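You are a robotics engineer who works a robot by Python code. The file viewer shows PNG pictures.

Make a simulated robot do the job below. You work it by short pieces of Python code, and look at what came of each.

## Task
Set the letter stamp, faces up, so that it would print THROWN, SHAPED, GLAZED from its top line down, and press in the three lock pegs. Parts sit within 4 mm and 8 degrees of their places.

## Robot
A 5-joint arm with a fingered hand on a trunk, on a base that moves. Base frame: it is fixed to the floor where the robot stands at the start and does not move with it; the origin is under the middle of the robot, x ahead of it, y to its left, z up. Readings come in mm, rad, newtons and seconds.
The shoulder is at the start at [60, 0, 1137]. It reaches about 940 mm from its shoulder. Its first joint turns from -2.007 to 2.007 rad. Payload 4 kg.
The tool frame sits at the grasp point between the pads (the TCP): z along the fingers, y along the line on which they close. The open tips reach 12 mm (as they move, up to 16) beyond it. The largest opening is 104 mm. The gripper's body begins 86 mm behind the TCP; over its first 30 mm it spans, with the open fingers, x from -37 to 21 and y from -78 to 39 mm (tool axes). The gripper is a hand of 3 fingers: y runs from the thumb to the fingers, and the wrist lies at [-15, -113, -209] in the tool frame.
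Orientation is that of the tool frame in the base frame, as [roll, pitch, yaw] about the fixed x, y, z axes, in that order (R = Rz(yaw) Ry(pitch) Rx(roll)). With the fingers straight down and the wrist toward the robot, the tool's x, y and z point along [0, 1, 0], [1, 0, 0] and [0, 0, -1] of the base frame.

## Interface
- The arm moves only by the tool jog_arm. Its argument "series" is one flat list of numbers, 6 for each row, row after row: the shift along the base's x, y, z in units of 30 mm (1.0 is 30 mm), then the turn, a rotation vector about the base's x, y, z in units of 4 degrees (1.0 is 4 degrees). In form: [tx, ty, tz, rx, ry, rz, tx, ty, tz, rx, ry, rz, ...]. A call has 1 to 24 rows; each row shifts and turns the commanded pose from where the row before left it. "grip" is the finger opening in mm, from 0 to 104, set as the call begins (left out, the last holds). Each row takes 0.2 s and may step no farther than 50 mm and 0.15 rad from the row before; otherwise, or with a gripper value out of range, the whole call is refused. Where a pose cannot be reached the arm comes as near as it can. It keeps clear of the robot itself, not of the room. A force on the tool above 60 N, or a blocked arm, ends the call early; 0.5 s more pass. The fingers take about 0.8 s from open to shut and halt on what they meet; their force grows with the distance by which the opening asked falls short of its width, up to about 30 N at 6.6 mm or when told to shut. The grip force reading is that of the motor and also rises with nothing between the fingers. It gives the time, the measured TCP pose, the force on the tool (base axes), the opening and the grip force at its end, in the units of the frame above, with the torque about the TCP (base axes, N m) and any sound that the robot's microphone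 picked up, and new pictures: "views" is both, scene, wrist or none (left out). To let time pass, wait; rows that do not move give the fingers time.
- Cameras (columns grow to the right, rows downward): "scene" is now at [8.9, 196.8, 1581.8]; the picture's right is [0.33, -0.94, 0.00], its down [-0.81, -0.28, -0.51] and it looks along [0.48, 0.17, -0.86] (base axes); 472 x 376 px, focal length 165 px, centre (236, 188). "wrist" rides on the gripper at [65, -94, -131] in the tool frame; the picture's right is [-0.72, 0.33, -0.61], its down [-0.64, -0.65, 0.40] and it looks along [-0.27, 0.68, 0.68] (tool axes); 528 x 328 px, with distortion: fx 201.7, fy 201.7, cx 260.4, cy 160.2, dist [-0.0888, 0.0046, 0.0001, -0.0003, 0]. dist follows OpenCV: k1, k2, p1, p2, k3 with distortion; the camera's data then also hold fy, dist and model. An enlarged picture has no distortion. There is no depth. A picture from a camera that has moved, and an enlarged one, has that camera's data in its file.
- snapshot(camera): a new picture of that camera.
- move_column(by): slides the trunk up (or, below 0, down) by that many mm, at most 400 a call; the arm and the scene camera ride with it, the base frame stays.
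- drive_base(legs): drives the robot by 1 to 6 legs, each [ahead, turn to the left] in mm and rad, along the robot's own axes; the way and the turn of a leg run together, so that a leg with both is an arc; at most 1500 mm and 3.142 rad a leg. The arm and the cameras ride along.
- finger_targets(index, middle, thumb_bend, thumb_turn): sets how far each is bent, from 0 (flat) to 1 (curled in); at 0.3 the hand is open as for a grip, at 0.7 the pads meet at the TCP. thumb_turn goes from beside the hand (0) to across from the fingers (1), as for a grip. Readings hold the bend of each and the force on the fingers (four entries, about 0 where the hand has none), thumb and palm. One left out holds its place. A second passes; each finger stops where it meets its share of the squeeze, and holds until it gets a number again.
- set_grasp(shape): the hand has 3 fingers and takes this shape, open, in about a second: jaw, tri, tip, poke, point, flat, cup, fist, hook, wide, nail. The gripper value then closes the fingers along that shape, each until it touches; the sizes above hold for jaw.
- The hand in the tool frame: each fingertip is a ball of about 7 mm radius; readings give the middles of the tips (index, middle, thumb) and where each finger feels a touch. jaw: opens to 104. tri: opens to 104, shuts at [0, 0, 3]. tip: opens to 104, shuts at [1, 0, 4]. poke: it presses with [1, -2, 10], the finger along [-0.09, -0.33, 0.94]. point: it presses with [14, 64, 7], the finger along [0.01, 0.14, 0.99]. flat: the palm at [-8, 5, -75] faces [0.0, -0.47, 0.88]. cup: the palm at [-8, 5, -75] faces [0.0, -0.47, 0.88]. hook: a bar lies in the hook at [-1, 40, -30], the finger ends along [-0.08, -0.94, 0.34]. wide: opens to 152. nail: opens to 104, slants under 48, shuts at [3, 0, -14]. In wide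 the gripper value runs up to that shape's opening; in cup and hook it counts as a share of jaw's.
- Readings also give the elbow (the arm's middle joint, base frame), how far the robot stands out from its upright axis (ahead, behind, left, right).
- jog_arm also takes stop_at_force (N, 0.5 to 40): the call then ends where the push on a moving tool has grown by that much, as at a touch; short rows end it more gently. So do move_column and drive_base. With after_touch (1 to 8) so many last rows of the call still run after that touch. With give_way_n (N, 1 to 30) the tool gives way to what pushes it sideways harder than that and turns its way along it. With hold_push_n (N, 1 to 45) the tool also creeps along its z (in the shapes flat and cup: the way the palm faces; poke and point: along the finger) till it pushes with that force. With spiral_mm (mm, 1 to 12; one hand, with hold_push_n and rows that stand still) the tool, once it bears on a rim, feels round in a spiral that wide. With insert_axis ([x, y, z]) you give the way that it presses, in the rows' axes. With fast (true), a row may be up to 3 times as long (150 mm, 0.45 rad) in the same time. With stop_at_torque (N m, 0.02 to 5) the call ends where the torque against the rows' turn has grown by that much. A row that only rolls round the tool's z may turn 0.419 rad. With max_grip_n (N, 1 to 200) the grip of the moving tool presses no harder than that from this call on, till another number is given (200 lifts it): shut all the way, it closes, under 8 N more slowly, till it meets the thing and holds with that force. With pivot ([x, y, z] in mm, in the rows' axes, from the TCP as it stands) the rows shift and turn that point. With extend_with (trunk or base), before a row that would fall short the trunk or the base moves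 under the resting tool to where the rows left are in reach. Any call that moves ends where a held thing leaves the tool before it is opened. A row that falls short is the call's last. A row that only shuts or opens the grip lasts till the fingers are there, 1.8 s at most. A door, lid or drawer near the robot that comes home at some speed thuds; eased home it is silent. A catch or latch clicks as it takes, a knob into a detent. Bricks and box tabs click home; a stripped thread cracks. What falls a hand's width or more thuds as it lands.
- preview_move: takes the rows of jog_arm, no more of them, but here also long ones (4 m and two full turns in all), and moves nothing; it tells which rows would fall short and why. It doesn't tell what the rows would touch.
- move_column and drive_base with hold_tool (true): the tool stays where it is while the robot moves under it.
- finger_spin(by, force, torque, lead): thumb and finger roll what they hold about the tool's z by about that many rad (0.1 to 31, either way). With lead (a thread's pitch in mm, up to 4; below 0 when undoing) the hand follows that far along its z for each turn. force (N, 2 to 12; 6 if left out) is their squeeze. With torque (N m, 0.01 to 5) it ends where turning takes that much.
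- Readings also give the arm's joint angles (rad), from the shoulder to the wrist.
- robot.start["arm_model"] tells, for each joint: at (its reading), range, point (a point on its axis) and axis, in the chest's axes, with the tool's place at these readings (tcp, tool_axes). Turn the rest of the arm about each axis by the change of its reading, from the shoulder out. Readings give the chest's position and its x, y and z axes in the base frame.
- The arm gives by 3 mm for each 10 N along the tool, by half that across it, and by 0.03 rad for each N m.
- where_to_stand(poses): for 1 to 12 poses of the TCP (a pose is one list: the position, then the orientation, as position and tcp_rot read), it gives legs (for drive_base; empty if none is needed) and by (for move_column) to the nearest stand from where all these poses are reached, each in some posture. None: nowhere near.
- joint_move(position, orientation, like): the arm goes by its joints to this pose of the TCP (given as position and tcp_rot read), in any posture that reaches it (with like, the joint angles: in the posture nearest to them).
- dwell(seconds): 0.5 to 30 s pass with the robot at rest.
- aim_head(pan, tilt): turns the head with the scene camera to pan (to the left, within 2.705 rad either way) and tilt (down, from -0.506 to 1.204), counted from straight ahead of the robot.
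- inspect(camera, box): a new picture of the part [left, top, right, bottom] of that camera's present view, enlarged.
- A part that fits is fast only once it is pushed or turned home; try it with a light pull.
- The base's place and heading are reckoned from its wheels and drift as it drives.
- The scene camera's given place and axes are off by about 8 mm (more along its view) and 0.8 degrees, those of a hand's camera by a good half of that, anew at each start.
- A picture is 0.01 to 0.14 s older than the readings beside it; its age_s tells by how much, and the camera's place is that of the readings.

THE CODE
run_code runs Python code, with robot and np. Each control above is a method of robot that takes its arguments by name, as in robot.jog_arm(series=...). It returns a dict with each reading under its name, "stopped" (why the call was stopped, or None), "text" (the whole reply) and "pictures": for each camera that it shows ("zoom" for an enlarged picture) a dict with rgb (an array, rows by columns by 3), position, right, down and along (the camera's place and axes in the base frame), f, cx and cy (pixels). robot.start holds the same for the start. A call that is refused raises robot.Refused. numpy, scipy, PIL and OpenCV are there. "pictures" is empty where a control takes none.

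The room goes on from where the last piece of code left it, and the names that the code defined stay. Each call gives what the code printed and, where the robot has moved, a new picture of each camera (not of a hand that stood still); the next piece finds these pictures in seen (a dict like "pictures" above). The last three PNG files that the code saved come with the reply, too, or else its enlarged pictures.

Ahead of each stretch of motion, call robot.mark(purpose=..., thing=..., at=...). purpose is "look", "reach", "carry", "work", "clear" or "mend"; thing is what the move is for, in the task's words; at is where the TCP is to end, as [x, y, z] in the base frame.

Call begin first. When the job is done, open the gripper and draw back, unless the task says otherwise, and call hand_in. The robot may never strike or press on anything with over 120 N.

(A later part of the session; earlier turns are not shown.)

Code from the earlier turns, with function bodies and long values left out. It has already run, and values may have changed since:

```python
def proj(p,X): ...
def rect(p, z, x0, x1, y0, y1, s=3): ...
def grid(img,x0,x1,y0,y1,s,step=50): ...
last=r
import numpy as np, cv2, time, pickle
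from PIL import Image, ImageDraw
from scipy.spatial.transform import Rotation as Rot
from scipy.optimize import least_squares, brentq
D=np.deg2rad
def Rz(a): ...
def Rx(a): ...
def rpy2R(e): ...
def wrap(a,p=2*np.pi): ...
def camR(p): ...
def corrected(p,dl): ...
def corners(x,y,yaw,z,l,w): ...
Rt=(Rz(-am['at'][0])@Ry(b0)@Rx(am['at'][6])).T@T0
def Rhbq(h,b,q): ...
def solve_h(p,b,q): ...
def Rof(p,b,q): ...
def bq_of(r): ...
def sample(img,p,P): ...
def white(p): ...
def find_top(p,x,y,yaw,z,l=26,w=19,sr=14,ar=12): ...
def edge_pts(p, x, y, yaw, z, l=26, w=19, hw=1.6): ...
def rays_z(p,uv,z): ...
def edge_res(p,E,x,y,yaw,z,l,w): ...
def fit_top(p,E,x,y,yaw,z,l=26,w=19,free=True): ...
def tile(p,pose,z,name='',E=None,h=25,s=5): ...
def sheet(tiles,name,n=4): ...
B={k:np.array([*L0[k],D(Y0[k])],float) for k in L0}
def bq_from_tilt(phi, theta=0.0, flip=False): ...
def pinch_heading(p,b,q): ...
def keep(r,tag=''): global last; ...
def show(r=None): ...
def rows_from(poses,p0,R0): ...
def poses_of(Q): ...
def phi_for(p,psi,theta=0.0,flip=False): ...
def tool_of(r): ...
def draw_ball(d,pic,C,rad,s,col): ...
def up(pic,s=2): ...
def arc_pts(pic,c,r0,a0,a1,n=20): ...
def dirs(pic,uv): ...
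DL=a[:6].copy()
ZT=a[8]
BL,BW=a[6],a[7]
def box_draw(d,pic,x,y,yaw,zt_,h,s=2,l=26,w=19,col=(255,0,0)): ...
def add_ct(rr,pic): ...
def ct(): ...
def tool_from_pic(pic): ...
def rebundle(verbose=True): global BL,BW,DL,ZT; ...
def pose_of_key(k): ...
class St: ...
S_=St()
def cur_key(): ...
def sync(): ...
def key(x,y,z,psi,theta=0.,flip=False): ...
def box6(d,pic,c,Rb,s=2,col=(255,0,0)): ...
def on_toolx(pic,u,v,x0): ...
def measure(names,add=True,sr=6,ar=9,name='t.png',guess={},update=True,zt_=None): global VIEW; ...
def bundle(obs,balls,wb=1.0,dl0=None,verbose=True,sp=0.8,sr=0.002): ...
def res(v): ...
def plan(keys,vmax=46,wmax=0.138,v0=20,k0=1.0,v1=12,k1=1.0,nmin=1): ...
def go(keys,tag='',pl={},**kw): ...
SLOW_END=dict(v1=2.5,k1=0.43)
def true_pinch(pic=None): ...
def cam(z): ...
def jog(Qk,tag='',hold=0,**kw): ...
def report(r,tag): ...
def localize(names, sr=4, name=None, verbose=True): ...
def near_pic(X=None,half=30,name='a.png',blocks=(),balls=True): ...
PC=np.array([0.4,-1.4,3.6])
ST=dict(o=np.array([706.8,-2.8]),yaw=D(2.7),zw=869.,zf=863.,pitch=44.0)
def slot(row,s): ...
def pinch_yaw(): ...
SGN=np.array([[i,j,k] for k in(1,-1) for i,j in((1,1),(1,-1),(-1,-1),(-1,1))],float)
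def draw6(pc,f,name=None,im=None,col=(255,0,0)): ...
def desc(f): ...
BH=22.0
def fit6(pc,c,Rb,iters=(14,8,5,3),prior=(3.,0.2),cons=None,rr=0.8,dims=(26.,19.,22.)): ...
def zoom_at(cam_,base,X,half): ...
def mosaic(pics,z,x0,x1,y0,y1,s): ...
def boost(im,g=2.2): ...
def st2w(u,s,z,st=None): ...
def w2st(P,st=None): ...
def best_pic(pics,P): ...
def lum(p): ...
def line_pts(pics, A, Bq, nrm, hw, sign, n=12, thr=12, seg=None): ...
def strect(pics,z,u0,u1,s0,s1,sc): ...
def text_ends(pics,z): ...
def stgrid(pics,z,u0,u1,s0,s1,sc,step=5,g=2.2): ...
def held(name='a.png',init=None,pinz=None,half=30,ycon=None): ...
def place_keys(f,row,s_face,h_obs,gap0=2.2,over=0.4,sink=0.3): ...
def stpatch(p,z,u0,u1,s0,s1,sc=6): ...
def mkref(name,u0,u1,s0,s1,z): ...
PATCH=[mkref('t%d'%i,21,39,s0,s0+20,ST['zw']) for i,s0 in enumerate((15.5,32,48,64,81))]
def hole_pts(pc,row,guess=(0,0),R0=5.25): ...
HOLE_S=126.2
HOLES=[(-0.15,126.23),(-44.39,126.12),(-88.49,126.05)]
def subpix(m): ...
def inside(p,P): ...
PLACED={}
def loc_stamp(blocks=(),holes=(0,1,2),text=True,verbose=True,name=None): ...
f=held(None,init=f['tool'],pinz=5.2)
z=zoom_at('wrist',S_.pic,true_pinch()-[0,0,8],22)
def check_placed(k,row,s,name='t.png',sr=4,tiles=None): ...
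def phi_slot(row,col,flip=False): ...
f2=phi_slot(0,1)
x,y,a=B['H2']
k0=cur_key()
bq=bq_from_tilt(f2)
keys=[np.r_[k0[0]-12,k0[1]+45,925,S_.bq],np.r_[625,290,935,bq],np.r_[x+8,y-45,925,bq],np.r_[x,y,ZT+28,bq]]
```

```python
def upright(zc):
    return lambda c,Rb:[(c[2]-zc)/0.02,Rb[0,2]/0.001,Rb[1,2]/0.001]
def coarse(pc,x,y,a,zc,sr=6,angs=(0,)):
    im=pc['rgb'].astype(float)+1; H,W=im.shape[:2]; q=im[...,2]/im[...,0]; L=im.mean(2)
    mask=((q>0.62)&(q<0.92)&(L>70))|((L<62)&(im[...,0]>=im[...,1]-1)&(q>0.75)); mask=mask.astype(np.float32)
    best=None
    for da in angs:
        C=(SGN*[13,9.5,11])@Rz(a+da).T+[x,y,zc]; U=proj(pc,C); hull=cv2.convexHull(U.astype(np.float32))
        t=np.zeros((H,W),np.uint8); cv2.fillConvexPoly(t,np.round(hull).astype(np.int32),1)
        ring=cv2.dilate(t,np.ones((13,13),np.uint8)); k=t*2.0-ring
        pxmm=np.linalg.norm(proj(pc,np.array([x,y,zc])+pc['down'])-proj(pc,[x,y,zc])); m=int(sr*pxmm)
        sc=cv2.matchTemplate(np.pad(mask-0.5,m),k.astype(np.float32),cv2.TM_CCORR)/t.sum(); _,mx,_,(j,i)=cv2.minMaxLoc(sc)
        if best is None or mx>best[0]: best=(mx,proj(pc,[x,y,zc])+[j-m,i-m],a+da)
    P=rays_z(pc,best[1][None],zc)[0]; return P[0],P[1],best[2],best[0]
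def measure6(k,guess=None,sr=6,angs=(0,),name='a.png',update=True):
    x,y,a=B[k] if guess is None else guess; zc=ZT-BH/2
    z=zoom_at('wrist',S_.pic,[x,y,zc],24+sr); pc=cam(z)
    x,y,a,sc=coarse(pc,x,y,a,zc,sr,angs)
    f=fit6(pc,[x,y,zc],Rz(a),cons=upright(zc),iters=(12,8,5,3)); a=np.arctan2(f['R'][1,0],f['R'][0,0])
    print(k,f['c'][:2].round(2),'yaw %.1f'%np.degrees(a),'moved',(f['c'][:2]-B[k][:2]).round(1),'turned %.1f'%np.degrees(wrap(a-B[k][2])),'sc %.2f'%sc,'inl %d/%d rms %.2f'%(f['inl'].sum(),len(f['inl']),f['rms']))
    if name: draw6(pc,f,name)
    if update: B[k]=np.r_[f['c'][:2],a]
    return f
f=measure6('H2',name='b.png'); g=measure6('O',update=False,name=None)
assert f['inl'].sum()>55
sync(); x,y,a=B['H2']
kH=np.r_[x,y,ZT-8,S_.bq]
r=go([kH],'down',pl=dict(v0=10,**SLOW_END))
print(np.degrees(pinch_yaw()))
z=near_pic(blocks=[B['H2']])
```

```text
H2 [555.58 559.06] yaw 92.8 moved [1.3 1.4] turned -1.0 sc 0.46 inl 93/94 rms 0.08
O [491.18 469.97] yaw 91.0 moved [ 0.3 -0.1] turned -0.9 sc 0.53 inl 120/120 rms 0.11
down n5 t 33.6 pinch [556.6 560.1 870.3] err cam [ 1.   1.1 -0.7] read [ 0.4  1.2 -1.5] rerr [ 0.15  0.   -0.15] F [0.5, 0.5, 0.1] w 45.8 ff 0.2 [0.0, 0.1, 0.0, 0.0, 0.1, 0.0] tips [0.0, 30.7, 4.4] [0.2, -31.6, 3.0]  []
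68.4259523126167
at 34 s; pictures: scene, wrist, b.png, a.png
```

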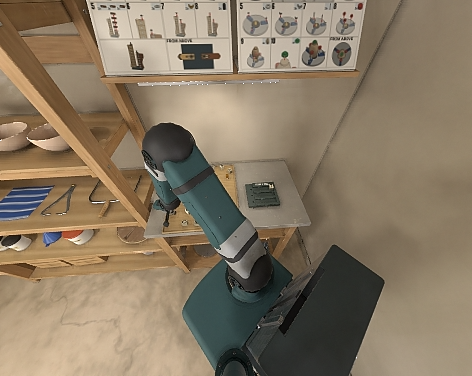

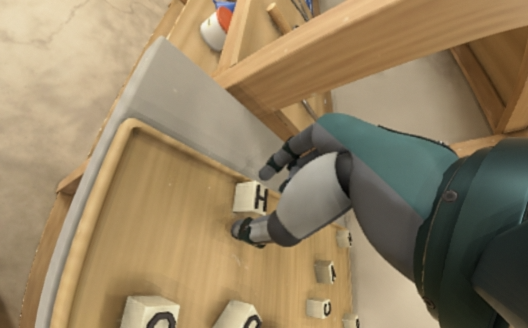

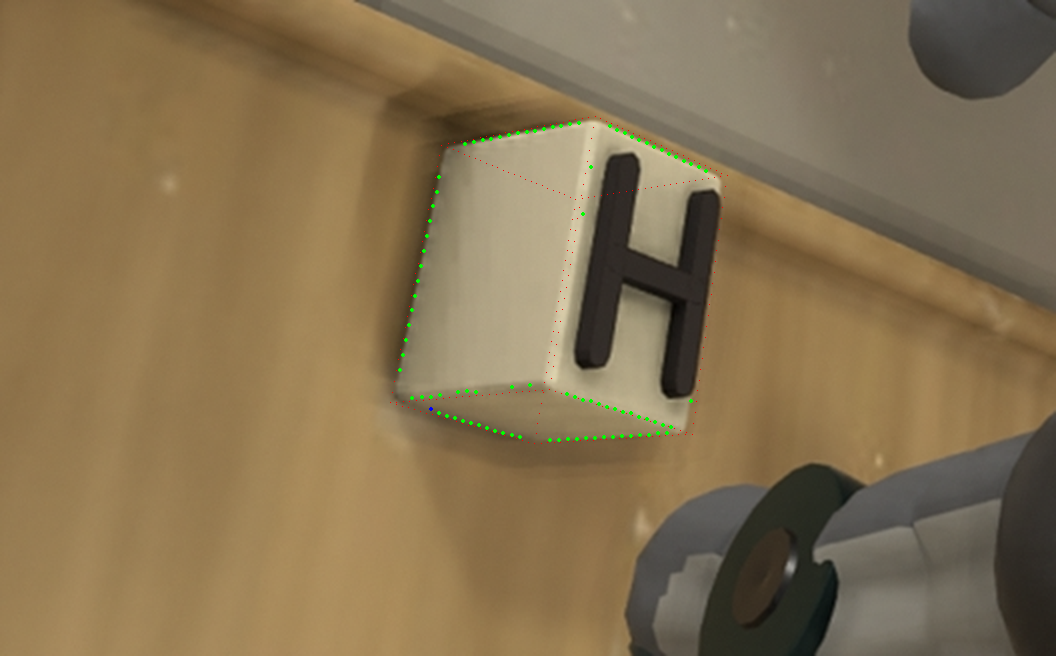

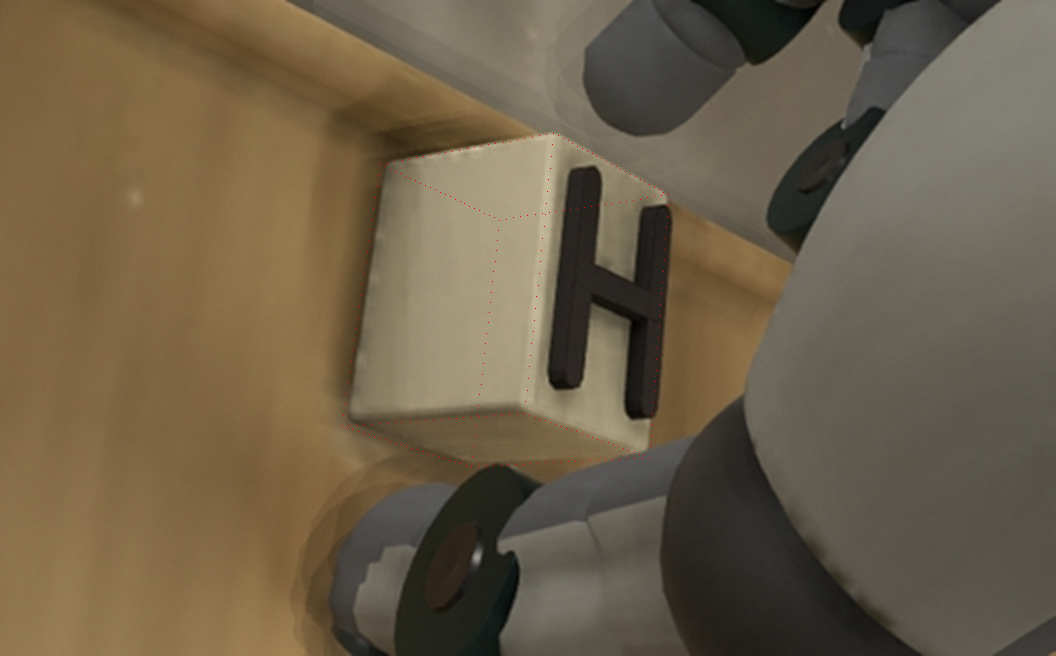

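```python
f=measure6('H2',name=None)
z=zoom_at('wrist',S_.pic,[535,570,860],45); pc=cam(z)
ims=[np.array(grid(rect(pc,zz,500,580,545,605,8),500,580,545,605,8,step=5)) for zz in (ZT-22,ZT-18)]
Image.fromarray(np.hstack(ims)).save('a.png'); print(pc['position'],corners(*B['H2'],0,26,19).round(1))
```

```text
H2 [555.8  563.18] yaw 92.3 moved [0.2 4.1] turned -0.5 sc 0.40 inl 33/39 rms 0.10
[425.3408046  507.16743009 981.95093772] [[545.8 575.8   0. ]
 [564.8 576.6   0. ]
 [565.8 550.6   0. ]
 [546.8 549.8   0. ]]
at 34 s; pictures: a.png
```

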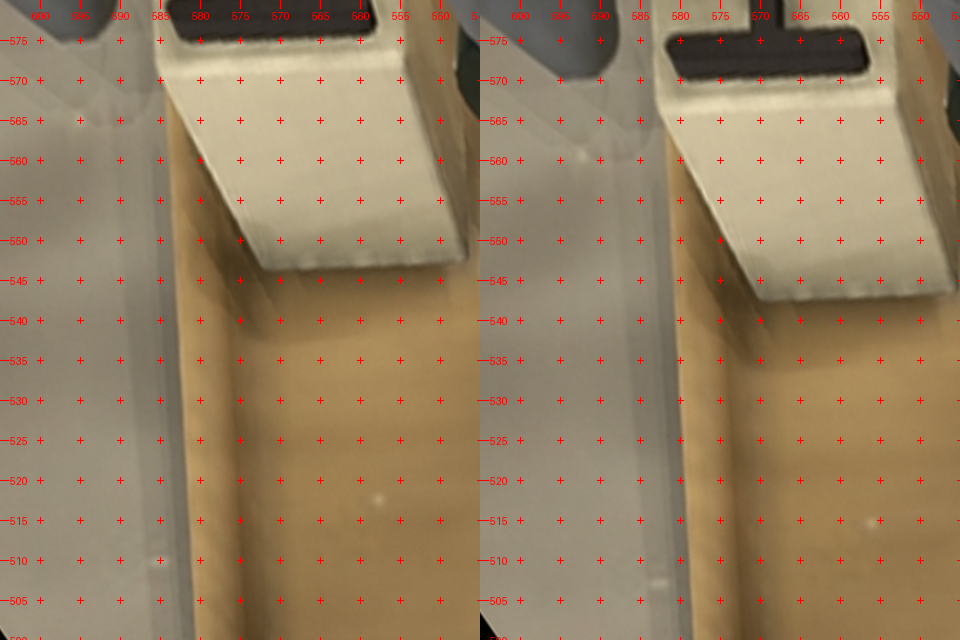

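```python
def measure6(k,guess=None,sr=6,angs=(0,),name='a.png',update=True,zc=None):
    x,y,a=B[k] if guess is None else guess; zc=ZT-BH/2 if zc is None else zc
    z=zoom_at('wrist',S_.pic,[x,y,zc],24+sr); pc=cam(z)
    c=coarse(pc,x,y,a,zc,sr,angs); best=None
    for xx,yy,aa in [c[:3]]+[(x,y,a+da) for da in angs]:
        try: f=fit6(pc,[xx,yy,zc],Rz(aa),cons=upright(zc),iters=(16,10,6,3),prior=(4.,0.3))
        except Exception as e: continue
        if best is None or f['inl'].sum()>best['inl'].sum(): best=f
    f=best; a=np.arctan2(f['R'][1,0],f['R'][0,0])
    print(k,f['c'][:2].round(2),'yaw %.1f'%np.degrees(a),'moved',(f['c'][:2]-B[k][:2]).round(1),'turned %.1f'%np.degrees(wrap(a-B[k][2])),'inl %d/%d rms %.2f'%(f['inl'].sum(),len(f['inl']),f['rms']))
    if name: draw6(pc,f,name)
    if update: B[k]=np.r_[f['c'][:2],a]
    return f
B['H2']=np.array([556,559.6,D(92.8)]); f=measure6('H2',name=None)
sync(); x,y,a=B['H2']
robot.mark(purpose='work',thing='turn letter H on the tray',at=[x,y,ZT-6])
r=jog([np.r_[x,y-0.8,ZT-5.5,S_.bq]],'up')
by=float(wrap(a-pinch_yaw(),np.pi)); print(by)
r=keep(robot.finger_spin(by=by,force=3),'spin'); print(r['text'])
S_.pic=robot.snapshot(camera='wrist')['pictures']['wrist']
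f=measure6('H2',guess=[x,y,a-by],angs=D(np.array([-20,-10,0,10,20])))
print(np.degrees(pinch_yaw()))
```

```text
H2 [555.96 559.54] yaw 92.0 moved [-0.  -0.1] turned -0.8 inl 91/91 rms 0.06
up n1 t 34.3 pinch [556.8 558.2 873.6] err cam [ 0.8 -0.5  0.1] read [ 0.4 -0.5 -0.6] rerr [-0.02 -0.07 -0.19] F [0.2, 0.1, 0.3] w 45.8 ff 0.0 [0.0, 0.0, 0.0, 0.0, 0.1, 0.0] tips [0.0, 30.7, 4.4] [0.2, -31.6, 3.0]  []
0.41276745881635324
time_s: 43.7
position: [556.0, 560.0, 876.0]
tcp_rot: [3.139, 0.296, 2.762]
wrist_force: [-0.5, -0.7, 0.2]
mean force: [0.11, -0.12, 0.23]
moment: [0.03, 0.0, 0.02]
width: 25.2
finger_force: 0.1
shape: tip
bend: [0.58, 0.92, 0.64, 1.0]
finger forces: [0.2, 0.0, 0.0, 0.1, 0.0, 0.0]
fingertips: [[7.6, 22.1, 3.5], [-8.6, -2.8, -45.7], [-7.8, -20.7, 3.7]]
joint angles: [-0.08, 0.592, 0.0, 2.18, 0.0, -0.333, -0.469]
elbow: [359.7, 353.3, 1397.7]
trunk travel left (down, up): [-650.0, 340.0]
robot x, y, heading: [165.2, 152.4, 0.743]
stands out: [609.0, 286.0, 326.0, 326.0]
chest position: [164.4, 151.4, 1136.5]
chest axes: [[0.7376, 0.6752, 0.0001], [-0.6752, 0.7376, -0.0001], [-0.0001, 0.0, 1.0]]
head pan, tilt: [-0.771, 0.848]
fingers rolled: 0.401
strokes: 3
H2 [545.74 560.15] yaw 83.9 moved [-10.2   0.6] turned -8.1 inl 66/66 rms 0.05
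68.32900416597958
at 44 s; pictures: scene, wrist, a.png
```

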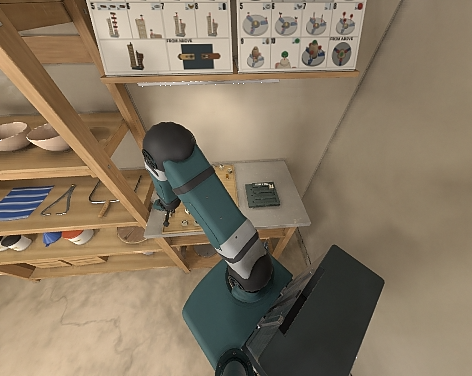

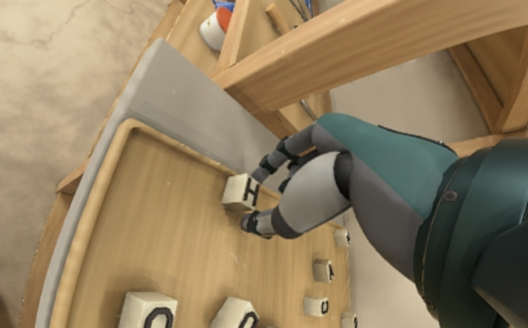

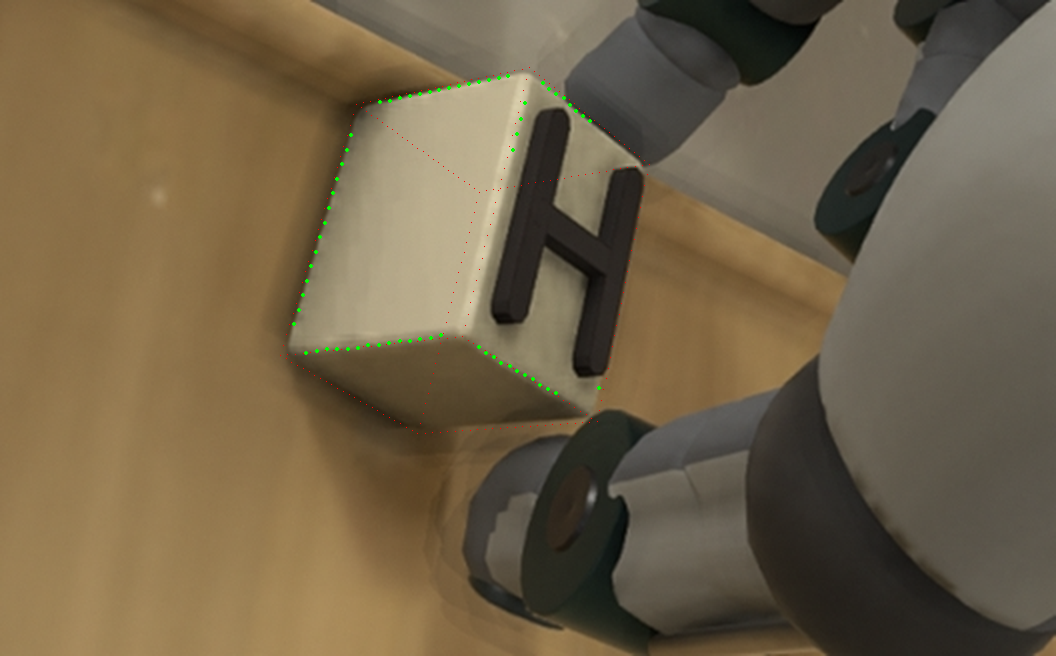

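```python
x,y,a=B['H2']; z=zoom_at('wrist',S_.pic,[x,y,ZT-11],28); pc=cam(z)
f=fit6(pc,[x,y,ZT-11],Rz(a),iters=(16,10,6,3)); print(desc(f)); draw6(pc,f,'a.png'); print(f['C'].round(1))
print(true_pinch(),tool_of(last)[0]+tool_of(last)[1]@PC,S_.aim)
```

```text
top [546.38 560.4  878.6 ] roll 1.3 pitch 0.1 yaw 84.1 h 22.0 inl 82/82 rms 0.05
[[538.3 574.3 878.8]
 [557.2 572.4 878.4]
 [554.5 546.5 878.4]
 [535.6 548.4 878.8]
 [537.8 574.3 856.8]
 [556.7 572.4 856.4]
 [554.  546.5 856.4]
 [535.1 548.5 856.8]]
[556.73828782 558.42730116 873.11340443] [556.10566862 558.46060257 872.43642179] [ 5.55955514e+02  5.58742744e+02  8.73434323e+02  8.68357572e-01
 -4.72906358e-01]
at 44 s; pictures: a.png
```

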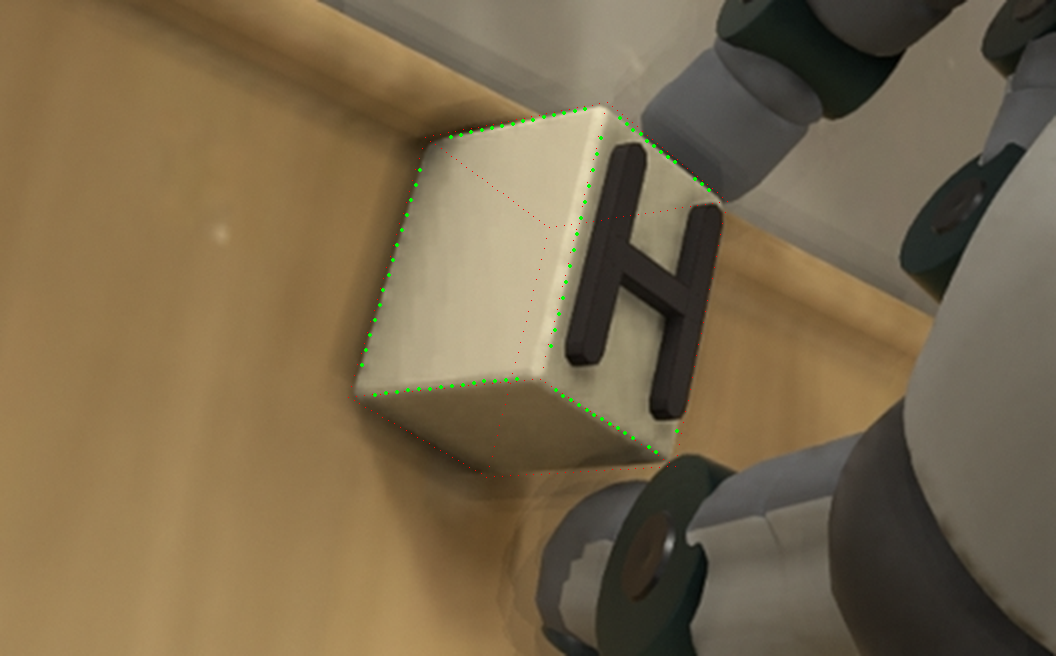

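```python
B['H2']=np.array([546.0,560.3,D(84.0)])
x,y,a=B['H2']; sync(); k0=cur_key()
robot.mark(purpose='reach',thing='letter H',at=[x,y,ZT-3.5])
kH=key(x,y,ZT-3.3,a)
Qk=np.r_[[k0],plan([k0,kH],vmax=25,wmax=0.075,v0=15,v1=8,k1=0.7)]
r=jog(Qk,'align',grip=42)
f=measure6('H2',name='b.png')
x,y,a=B['H2']; sync(); kH=np.r_[x,y,ZT-3.3,S_.bq]; print('pinch yaw',np.degrees(pinch_yaw()))
r=jog([kH],'close',hold=3,grip=0,max_grip_n=1)
f=held('a.png',ycon=0.0)
```

```text
align n7 t 45.7 pinch [545.  562.8 874.8] err cam [-1.   2.5 -0.9] read [-0.5  1.8  0.2] rerr [-0.02  0.1   0.13] F [0.5, -1.1, -0.4] w 40.5 ff 0.1 [0.0, 0.1, 0.0, 0.1, 0.0, 0.1] tips [-0.1, 27.3, 3.9] [0.2, -29.0, 4.4]  []
H2 [545.49 562.18] yaw 83.7 moved [-0.5  1.9] turned -0.3 inl 77/78 rms 0.06
pinch yaw 84.36587018331329
close n4 t 46.9 pinch [545.3 563.1 876.4] err cam [-0.2  0.9  0.7] read [-0.2 -0.9 -0.2] rerr [-0.01  0.12 -0.14] F [0.2, -1.1, -0.6] w 19.5 ff 1.0 [1.5, 0.0, 0.1, 0.0, 1.5, 0.1] tips [0.4, 11.8, 5.5] [-0.6, -25.8, 2.5]  ['mean force: [-0.34, 0.07, 0.21]', 'touch: [[-0.2, 6.9, 4.1], -, [-0.3, -18.5, 3.1]]']
held top [546.85 562.86 879.36] roll -0.9 pitch -7.5 yaw 95.6 h 22.0 inl 37/39 rms 0.06 | pinch in block [-0.05  1.54  8.02] shift 5.5 pinch yaw 84.3 tool c [ 3.29  0.   11.11]
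at 47 s; pictures: scene, wrist, b.png, a.png
```

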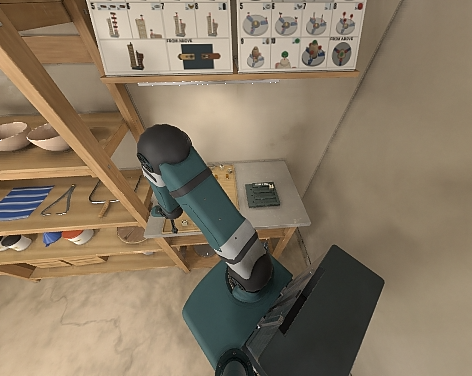

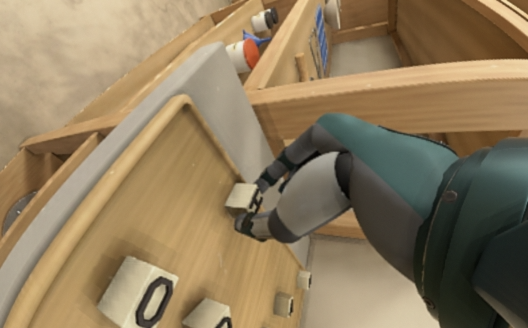

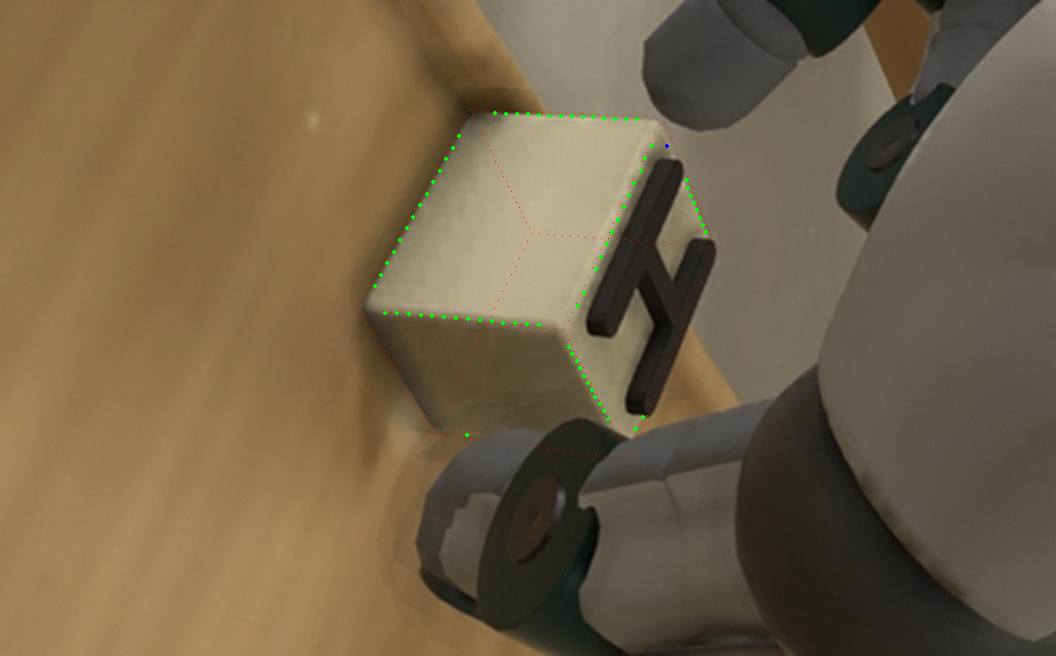

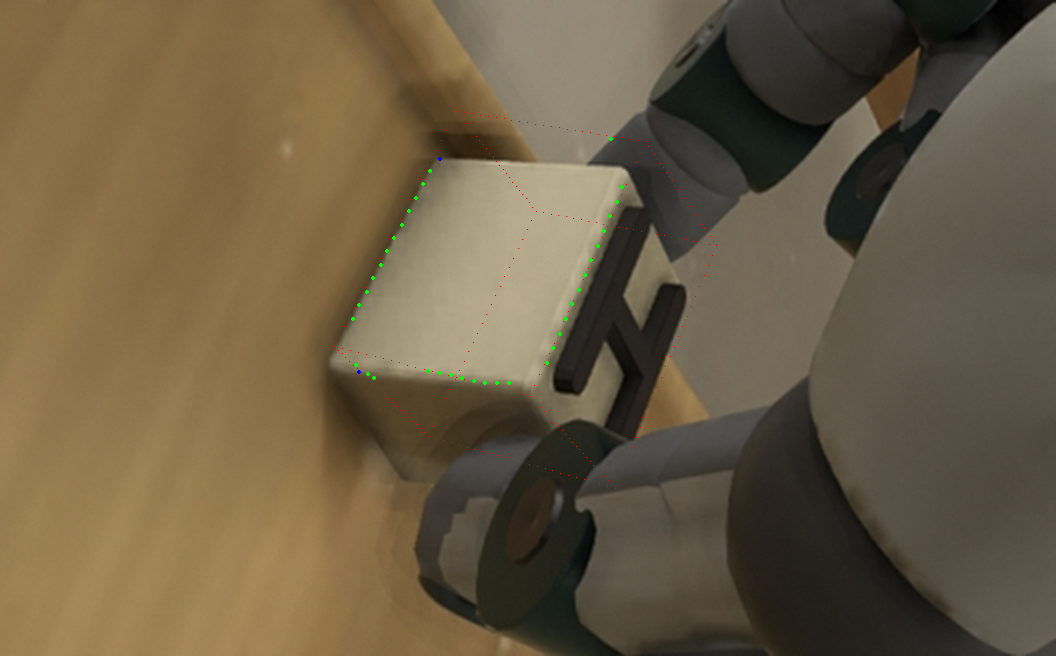

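```python
PC0=PC.copy(); sync(); PC=np.array([-0.2,-6.2,3.8])
k0=cur_key(); f2=phi_slot(0,1)
def pivot_rows(k0,f0,f1,sink0=0.8,sink=1.6,step=D(3.5),shift=(0,0),flip=False):
    n=max(int(np.ceil(abs(f1-f0)/step)),2); t=np.arange(1,n+2)/(n+1); t=0.5*t+0.5*(3*t*t-2*t**3)
    return np.array([np.r_[k0[0]+shift[0]*u,k0[1]+shift[1]*u,k0[2]-sink0*min(1,(i+1)/2)-sink*abs(f1-f0)*u,bq_from_tilt(f0+(f1-f0)*u,0,flip)] for i,u in enumerate(t)])
def phi_of(bq):
    v=Rt.T@np.array([np.sin(bq[0]),-np.cos(bq[0])*np.sin(bq[1]),-np.cos(bq[0])*np.cos(bq[1])]); return np.arctan2(v[0],v[2])
robot.mark(purpose='work',thing='turn letter H on the tray',at=list(k0[:3]))
r=jog(pivot_rows(k0,phi_of(S_.bq),f2,sink0=1.5),'pivot')
f=held('b.png',ycon=-5.5)
PC=PC0.copy(); k0=cur_key(); cen=S_.aim[:3]
r=jog([k0,np.r_[cen[:2],ZT-4.2,S_.bq],np.r_[cen[:2],ZT-4.2,S_.bq]],'loosen',grip=40,max_grip_n=3)
f=measure6('H2',guess=[cen[0],cen[1],pinch_yaw()],angs=D(np.array([-6,0,6]))); print('pinch yaw',np.degrees(pinch_yaw()))
```

```text
pivot n6 t 48.4 pinch [543.7 556.4 874.6] err cam [-1.7 -1.8 -0. ] read [-0.9 -1.4 -0.3] rerr [-0.06 -0.02 -0.05] F [0.5, -0.3, 0.5] w 19.9 ff 1.1 [1.7, 0.0, 0.1, 0.1, 1.6, 0.0] tips [0.0, 12.6, 3.4] [-0.4, -25.3, 2.8]  ['touch: [[0.1, 7.7, 4.3], -, [-0.3, -19.4, 2.5]]']
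held top [542.55 557.84 880.1 ] roll 1.7 pitch 1.1 yaw 72.2 h 22.0 inl 61/64 rms 0.05 | pinch in block [-0.89 -1.73  5.52] shift -1.6 pinch yaw 69.6 tool c [ 3.26 -5.5   8.47]
loosen n3 t 50.0 pinch [545.3 555.7 874.1] err cam [-0.2 -2.5 -0.6] read [-2.3 -2.8 -1.6] rerr [ 0.15 -0.06 -0.15] F [-0.4, -0.6, 0.4] w 36.5 ff 0.1 [0.0, 0.0, 0.0, 0.1, 0.0, 0.0] tips [0.0, 26.9, 4.0] [-0.2, -28.3, 3.3]  []
H2 [544.31 557.75] yaw 72.2 moved [-1.2 -4.4] turned -11.5 inl 77/81 rms 0.08
pinch yaw 69.21424172294584
at 50 s; pictures: scene, wrist, b.png, a.png
```

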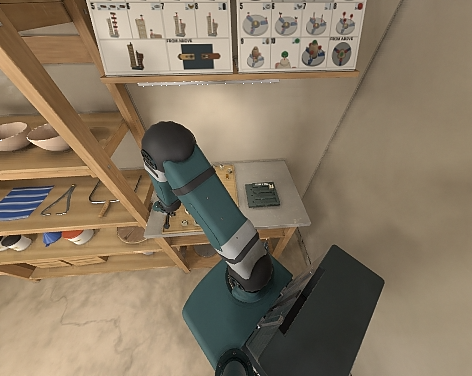

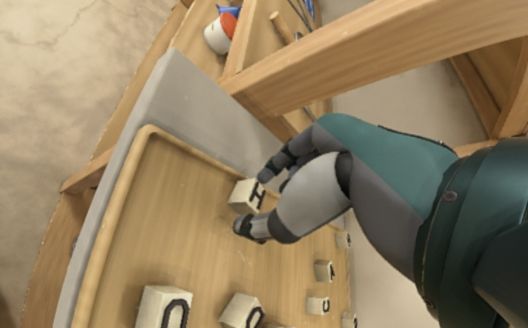

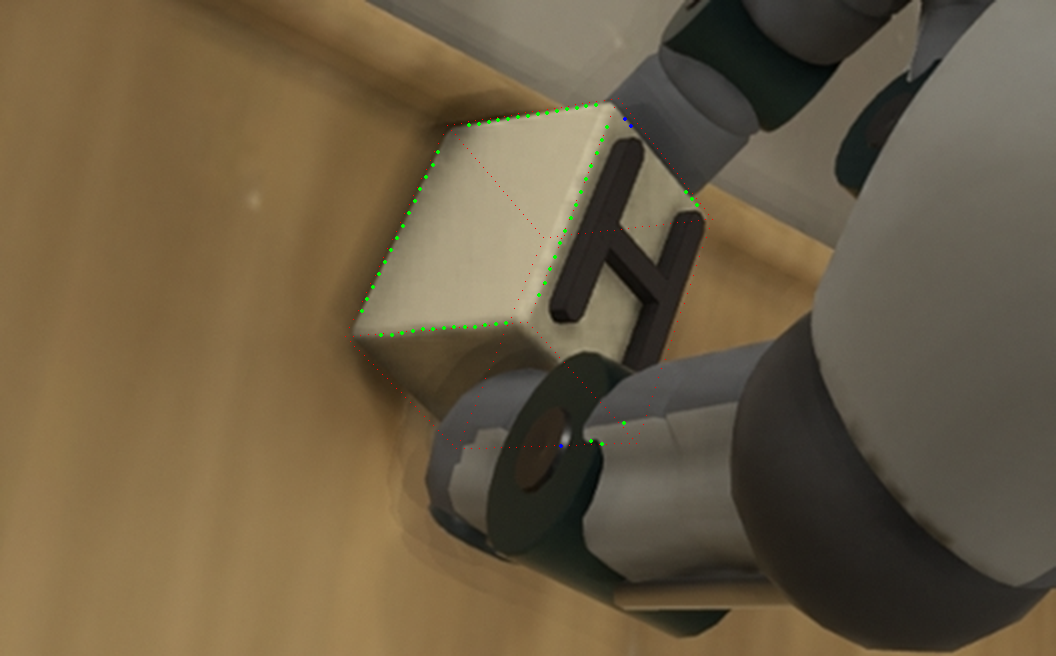

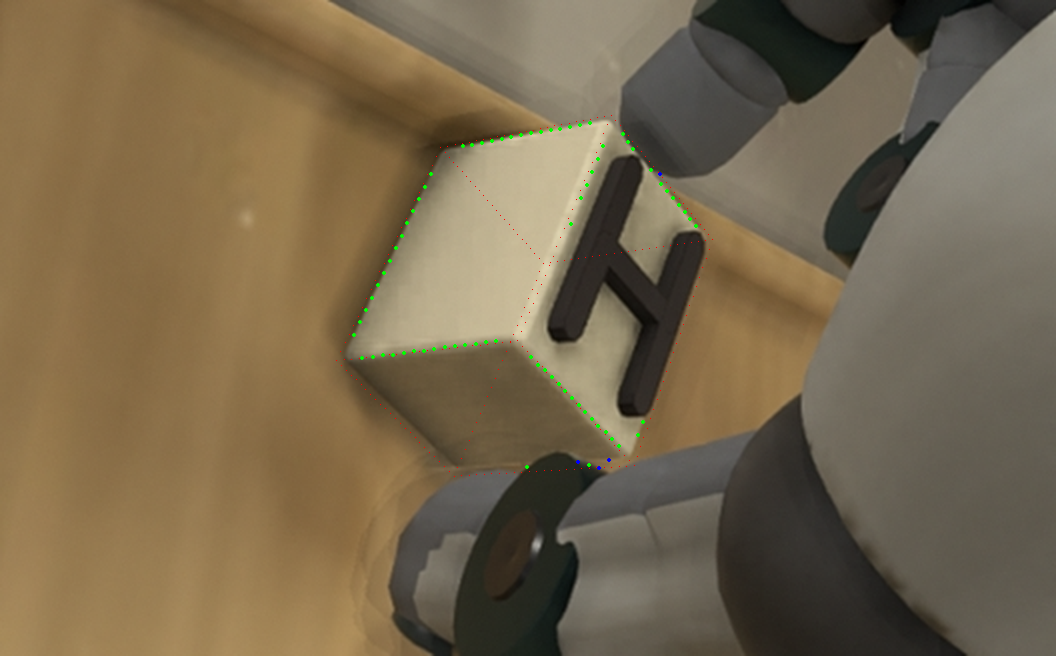

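```python
def grasp(k,depth=4.2,n=4,bq=None,name='b.png'):
    x,y,a=B[k]; sync(); kk=np.r_[x,y,ZT-depth,S_.bq if bq is None else bq]
    r=jog([kk],'close',hold=2,grip=0,max_grip_n=n)
    return held_on_tray(name)
def held_on_tray(name='b.png',init=None):
    p,R=tool_from_pic(S_.pic); tp=p+R@PC
    z=zoom_at('wrist',S_.pic,tp-[0,0,6],30); pc=cam(z); yc=(last['fingertips'][0][1]+last['fingertips'][2][1])/2
    y=R[:,1]; best=None
    for dy in (0,-2.5,2.5):
        f=fit6(pc,np.r_[(tp+y*(yc+1.4+dy))[:2],ZT-BH/2],Rz(np.arctan2(y[1],y[0])))
        if best is None or f['inl'].sum()>best['inl'].sum()+4: best=f
        if best['inl'].sum()>68: break
    f=best
    if name: draw6(pc,f,name)
    d=f['c']-pc['position']; d/=np.linalg.norm(d); low=np.sort(f['C'][:,2])[:2].mean()
    t=(ZT-BH-low)/d[2]; f['c']=f['c']+t*d; f['C']=f['C']+t*d
    f['tool']=(R.T@(f['c']-p),R.T@f['R']); f['pin']=f['R'].T@(tp-f['c'])
    print('on tray',desc(f),'| pinch in block',f['pin'].round(2),'shift %.1f'%t,'pinch yaw %.1f'%np.degrees(np.arctan2(y[1],y[0])),'tool c',f['tool'][0].round(2),'tips mid y %.1f'%yc,last.get('touch'))
    return f
robot.mark(purpose='reach',thing='letter H',at=[*B['H2'][:2],ZT-4])
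f=grasp('H2')
```

```text
close n3 t 51.1 pinch [543.8 557.7 874.9] err cam [-0.5 -0.1  0.2] read [-0.4  1.2 -0.2] rerr [ 0.1   0.06 -0.16] F [-0.2, -1.2, 0.0] w 25.5 ff 4.1 [2.3, 0.0, 0.0, 0.0, 3.3, 0.1] tips [1.1, 16.5, 3.8] [-0.1, -20.7, 3.3]  ['mean force: [-0.11, 0.05, -0.03]', 'touch: [[-0.7, 11.0, 3.4], -, [0.4, -14.4, 3.1]]']
on tray top [543.67 559.14 879.62] roll -0.5 pitch 3.2 yaw 74.4 h 22.0 inl 72/72 rms 0.05 | pinch in block [-1.08 -0.52  6.21] shift -2.0 pinch yaw 69.3 tool c [ 2.74 -0.71  9.43] tips mid y -2.1 [[-0.7, 11.0, 3.4], None, [0.4, -14.4, 3.1]]
at 51 s; pictures: scene, wrist, b.png
```

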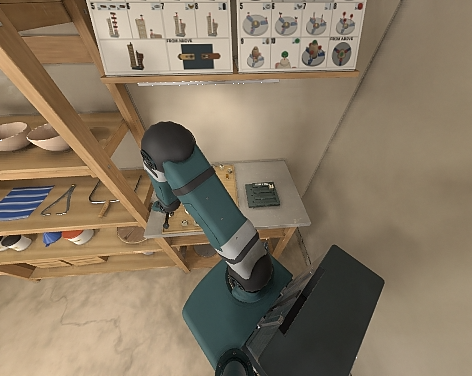

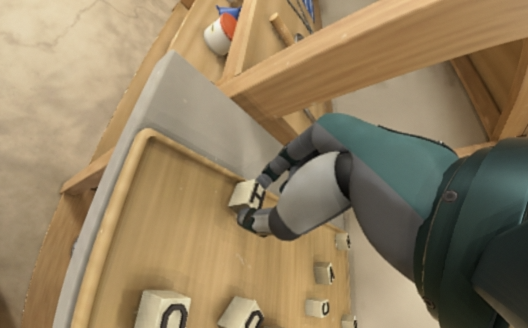

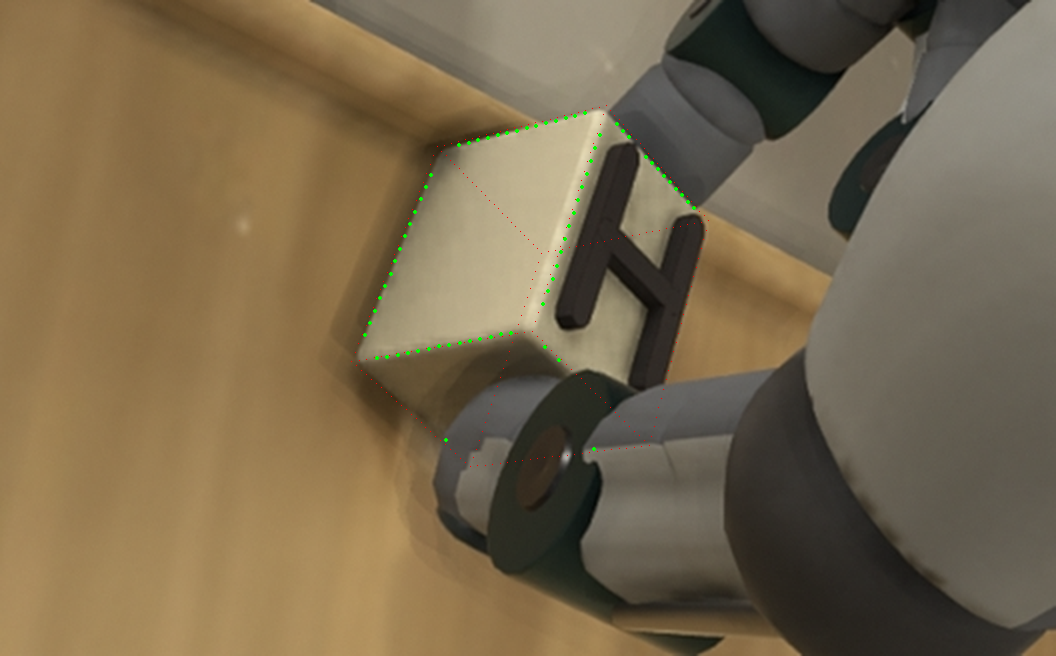

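```python
def best_bq(ht,P,bq0,wr=0.55,roll0=-1.0):
    # wrist angles that stand the held block square to the holder
    Rb=ht[1]
    def ang(bq):
        M=Rz(-ST['yaw'])@Rof(P,*bq)@Rb
        if M[0,0]<0: M=M@Rz(np.pi)
        return np.degrees(Rot.from_matrix(M).as_euler('xyz'))
    s=least_squares(lambda bq:(ang(bq)-[roll0,0,0])*[wr,1,1],bq0,bounds=([-9,-2.995],[9,2.995])); return s.x,ang(s.x)
def key_for_block(ht,u,s,zfoot,bq):
    # pinch key that puts the held block's foot centre at (u,s,zfoot)
    X=st2w(u,s,zfoot); ft=ht[0]-ht[1][:,2]*BH/2; k=np.r_[X+[0,0,17],bq]
    for _ in range(3):
        p,R=pose_of_key(k); k[:3]+=X-(p+R@ft)
    return k
def carry(ht,row,s_c,thing,flip=False,zt=922,side=7.,**kw):
    k0=cur_key(); u=-ST['pitch']*row; P=st2w(u,s_c,884)
    bq0=S_.bq if not flip else np.array([np.pi-S_.bq[0],np.clip(S_.bq[1]-np.pi*np.sign(S_.bq[1]),-2.99,2.99)])
    bq,an=best_bq(ht,P,bq0); print('bq',np.degrees(bq).round(1),'block roll,pitch,yaw',an.round(1))
    kh=key_for_block(ht,u,s_c+side,ST['zf']+13,bq)
    robot.mark(purpose='carry',thing=thing,at=list(key_for_block(ht,u,s_c,ST['zf'],bq)[:3]))
    dxy=kh[:2]-k0[:2]; L=np.linalg.norm(dxy); e=dxy/L
    keys=[np.r_[k0[:2],k0[2]+20,S_.bq],np.r_[k0[:2]+e*45,zt,S_.bq],np.r_[kh[:2]-e*50,zt,bq],np.r_[kh[:2]-e*8,kh[2]+14,bq],kh]
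    return go(keys,'carry',pl=dict(v0=3,k0=1.0,v1=4,k1=0.6),**kw)
HT=f['tool']; PZ=f['pin'][2]
r=carry(HT,0,29.0,'letter H')
loc_stamp()
f=held('a.png',init=HT,pinz=PZ); print(w2st(f['C']).round(1)); print(last.get('touch'))
```

```text
bq [ 47.5 -21.7] block roll,pitch,yaw [ 1.7 -0.3  0.7]
carry n18 t 55.1 pinch [698.5  31.4 896.5] err cam [-1.5  0.7  0.9] read [-0.5  1.1  0.6] rerr [ 0.    0.05 -0.12] F [0.2, -0.4, -0.4] w 23.2 ff 4.0 [3.4, 0.0, 0.0, 0.1, 3.4, 0.0] tips [-0.5, 16.2, 4.5] [-0.5, -20.6, 2.4]  ['touch: [[0.0, 11.9, 5.0], -, [-1.8, -14.2, 3.6]]']
loc ['t1', 't2', 't3', 't4', 'h0', 'h1', 'h2'] [ 0.43  1.31 -0.67] [ 0.01 -0.11 -0.02] res 0.9 0.35 pinch [ -3.93  35.17 896.62] err [-2.77  0.23  1.05]
held top [699.18  30.29 901.4 ] roll 1.9 pitch -0.0 yaw 5.8 h 22.0 inl 83/85 rms 0.07 | pinch in block [-1.88  0.47  6.21] shift -1.6 pinch yaw -1.0 tool c [1.93 0.15 9.72]
[[ 10.5  44.7 901.7]
 [ 11.4  25.8 901.1]
 [-14.5  24.5 901.1]
 [-15.5  43.5 901.7]
 [ 10.5  45.5 879.7]
 [ 11.4  26.5 879.1]
 [-14.6  25.2 879.1]
 [-15.5  44.2 879.7]]
[[0.0, 11.9, 5.0], None, [-1.8, -14.2, 3.6]]
at 55 s; pictures: scene, wrist, a.png
```

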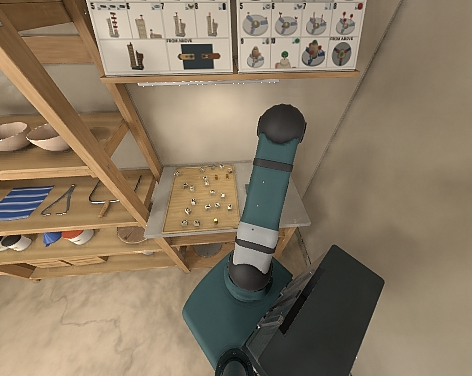

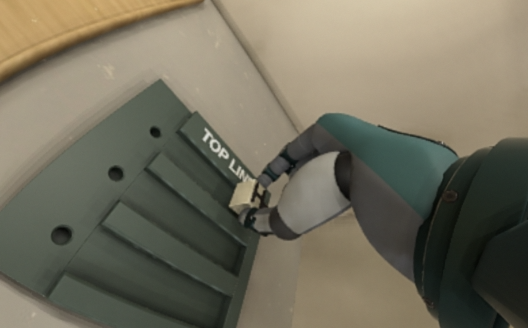

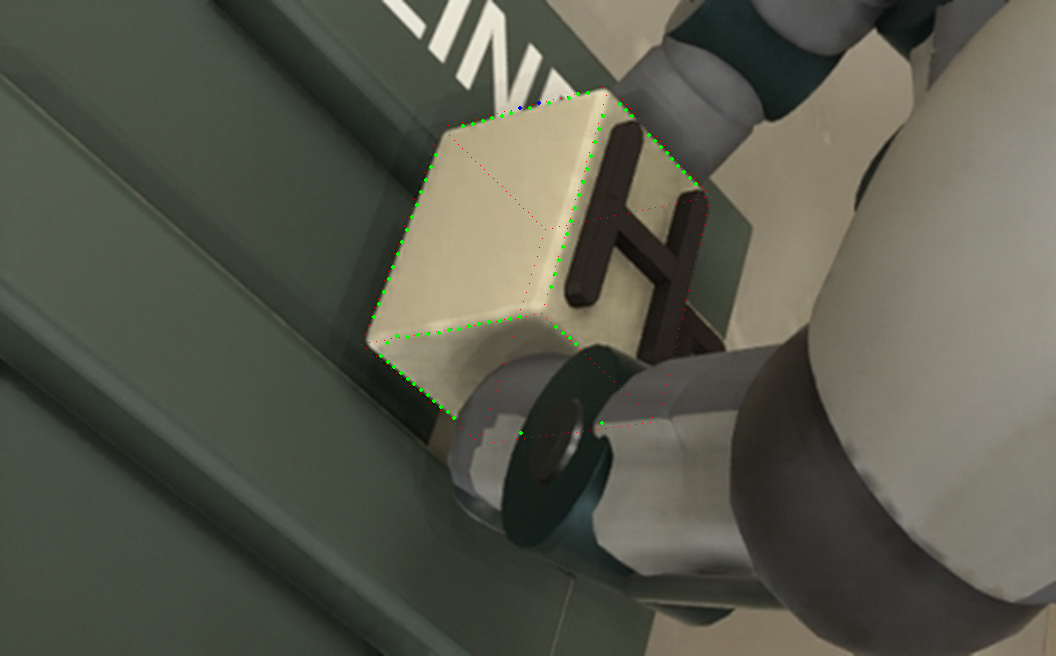

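```python
def place(f,row,s_face,gap=2.5,over=0.6,zmin=883.4,h_obs=22.,tag='place'):
    ht=f['tool']; u=-ST['pitch']*row; sync(); k0=cur_key()
    bq,an=best_bq(ht,k0[:3],S_.bq); print('block roll,pitch,yaw',an.round(1))
    lean=max(np.tan(D(an[0]))*h_obs,0)*0.6
    sc=s_face+9.5+lean
    kf=key_for_block(ht,u,sc,ST['zf']+abs(np.sin(D(an[0])))*7,bq)
    p,R=pose_of_key(kf); tz=[(p+R@np.array(last['fingertips'][i]))[2] for i in(0,2)]
    lift=max(zmin-tz[0],zmin-0.5-tz[1],-0.3); print('foot above floor at the end %.1f'%lift)
    sdir=st2w(0,1,0)-st2w(0,0,0)
    def K(ds,h): return np.r_[kf[:3]+ds*sdir+[0,0,h],bq]
    h0=k0[2]-kf[2]; top=max(lift,0.8)
    Qk=[(k0+K(gap+0.5,min(h0,12)))/2,K(gap+0.5,min(h0,12)),K(gap,9),K(gap,6.5),K(gap-0.3,max(4,top+1.5)),K(gap*0.4,top+0.4),K(-over,top),K(-over,lift)]
    return jog(Qk,tag,hold=1,stop_at_force=6)
r=place(f,0,19.0)
loc_stamp()
f=held('a.png',init=f['tool'],pinz=PZ); print(w2st(f['C']).round(1))
```

```text
block roll,pitch,yaw [ 3.1 -0.5  1.1]
foot above floor at the end 0.0
place n9 t 57.4 pinch [701.5  25.8 883.6] err cam [2.  2.  0.6] read [1.9 1.6 0.9] rerr [ 0.23  0.03 -0.17] F [-1.8, 0.3, 1.1] w 23.6 ff 3.9 [2.2, 0.1, 0.0, 0.0, 5.2, 0.0] tips [-0.1, 15.6, 4.2] [-1.2, -21.8, 3.1] STOP stopped in row 9: the force on the tool changed by as much as was asked; the commanded pose now lies on the row's line, as far along as the tool got ['touch: [[-0.3, 9.5, 3.6], -, [0.2, -17.1, 3.0]]', "stopped in row 9: the force on the tool changed by as much as was asked; the commanded pose now lies on the row's line, as far along as the tool got"]
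loc ['t1', 't2', 't3', 't4', 'h0', 'h1', 'h2'] [ 1.39  1.59 -0.73] [ 0.04 -0.07 -0.07] res 0.8 0.33 pinch [ -1.2   28.74 884.54] err [0.83 0.61 1.57]
held top [701.    23.3  889.36] roll 2.0 pitch -4.4 yaw 3.6 h 22.0 inl 71/74 rms 0.06 | pinch in block [-0.99  1.03  6.21] shift -0.1 pinch yaw -3.4 tool c [ 1.19 -0.22  9.81]
[[ 12.3  37.2 890.7]
 [ 12.5  18.2 890. ]
 [-13.4  17.9 888. ]
 [-13.7  36.9 888.7]
 [ 14.   38.  868.8]
 [ 14.2  19.  868.1]
 [-11.7  18.7 866.1]
 [-12.   37.7 866.8]]
at 57 s; pictures: scene, wrist, a.png
```

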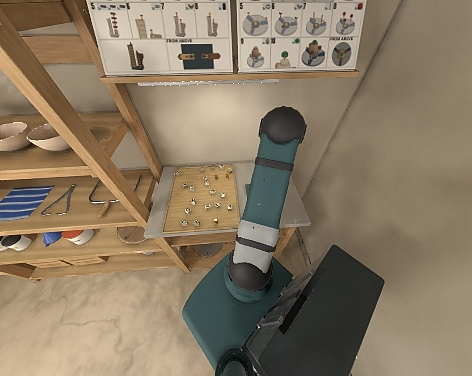

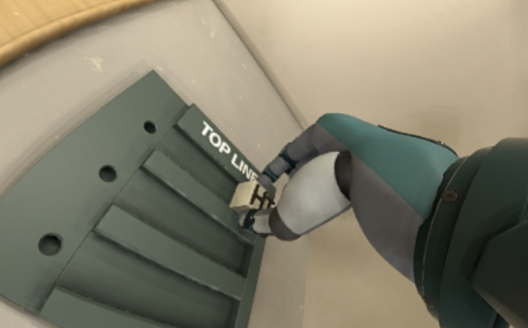

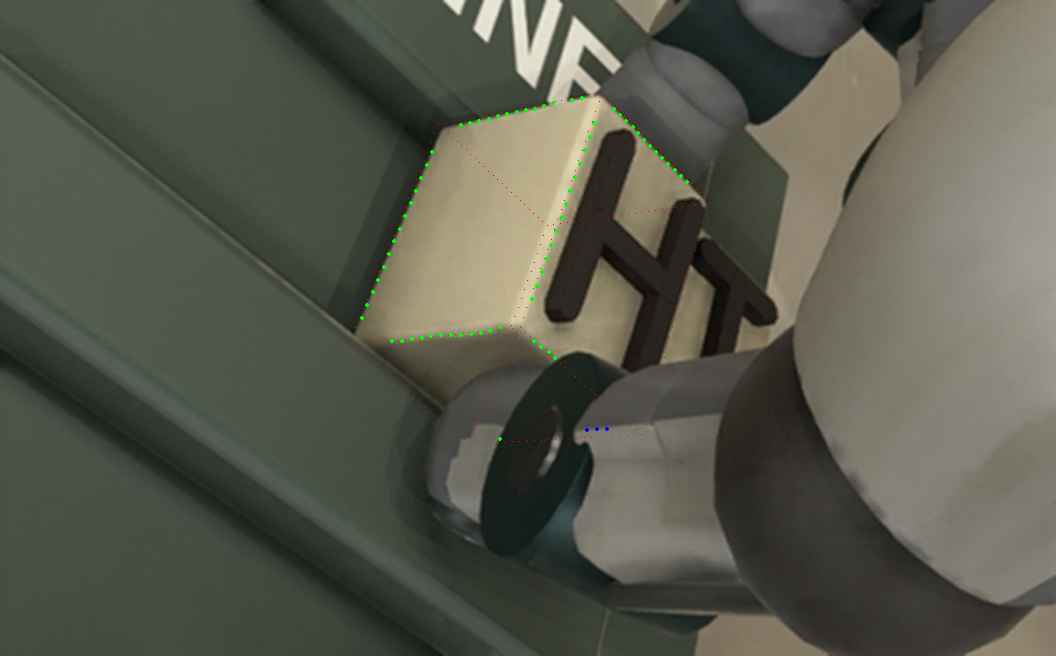

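```python
def release(thing,grip=36,back=0.,rise=22):
    sync(); k0=cur_key(); b=np.r_[(st2w(-back,0,0)-st2w(0,0,0)),0,0]
    robot.mark(purpose='clear',thing=thing,at=[k0[0],k0[1],k0[2]+rise])
    return jog([k0+b+[0,0,0.7,0,0],k0+b+[0,0,4,0,0],k0+b+[0,0,11,0,0],k0+b+[-1,3,rise,0,0]],'release',grip=grip)
r=release('letter H',back=0.8)
loc_stamp()
PLACED['H2']=check_placed('H2',0,29,'a.png')
```

```text
release n4 t 58.7 pinch [699.4  27.6 905.2] err cam [ 0.9  0.2 -1.3] read [-0.1  0.8 -0.7] rerr [ 0.19 -0.1  -0.42] F [-0.6, -0.5, 0.5] w 36.2 ff 0.1 [0.0, 0.0, 0.0, 0.0, 0.1, 0.1] tips [-0.4, 25.0, 4.1] [0.0, -26.8, 2.5]  []
loc ['t0', 't1', 't2', 't3', 't4', 'h0', 'h1', 'h2'] [ 0.89  1.42 -1.39] [ 0.02 -0.07 -0.05] res 0.8 0.32 pinch [ -3.72  31.35 906.13] err [-0.88 -0.44 -0.41]
H2 u -1.02 s 28.84 free z 1.7 roll 1.1 pitch 0.2 yaw -0.3 79
at 59 s; pictures: scene, wrist, a.png
```

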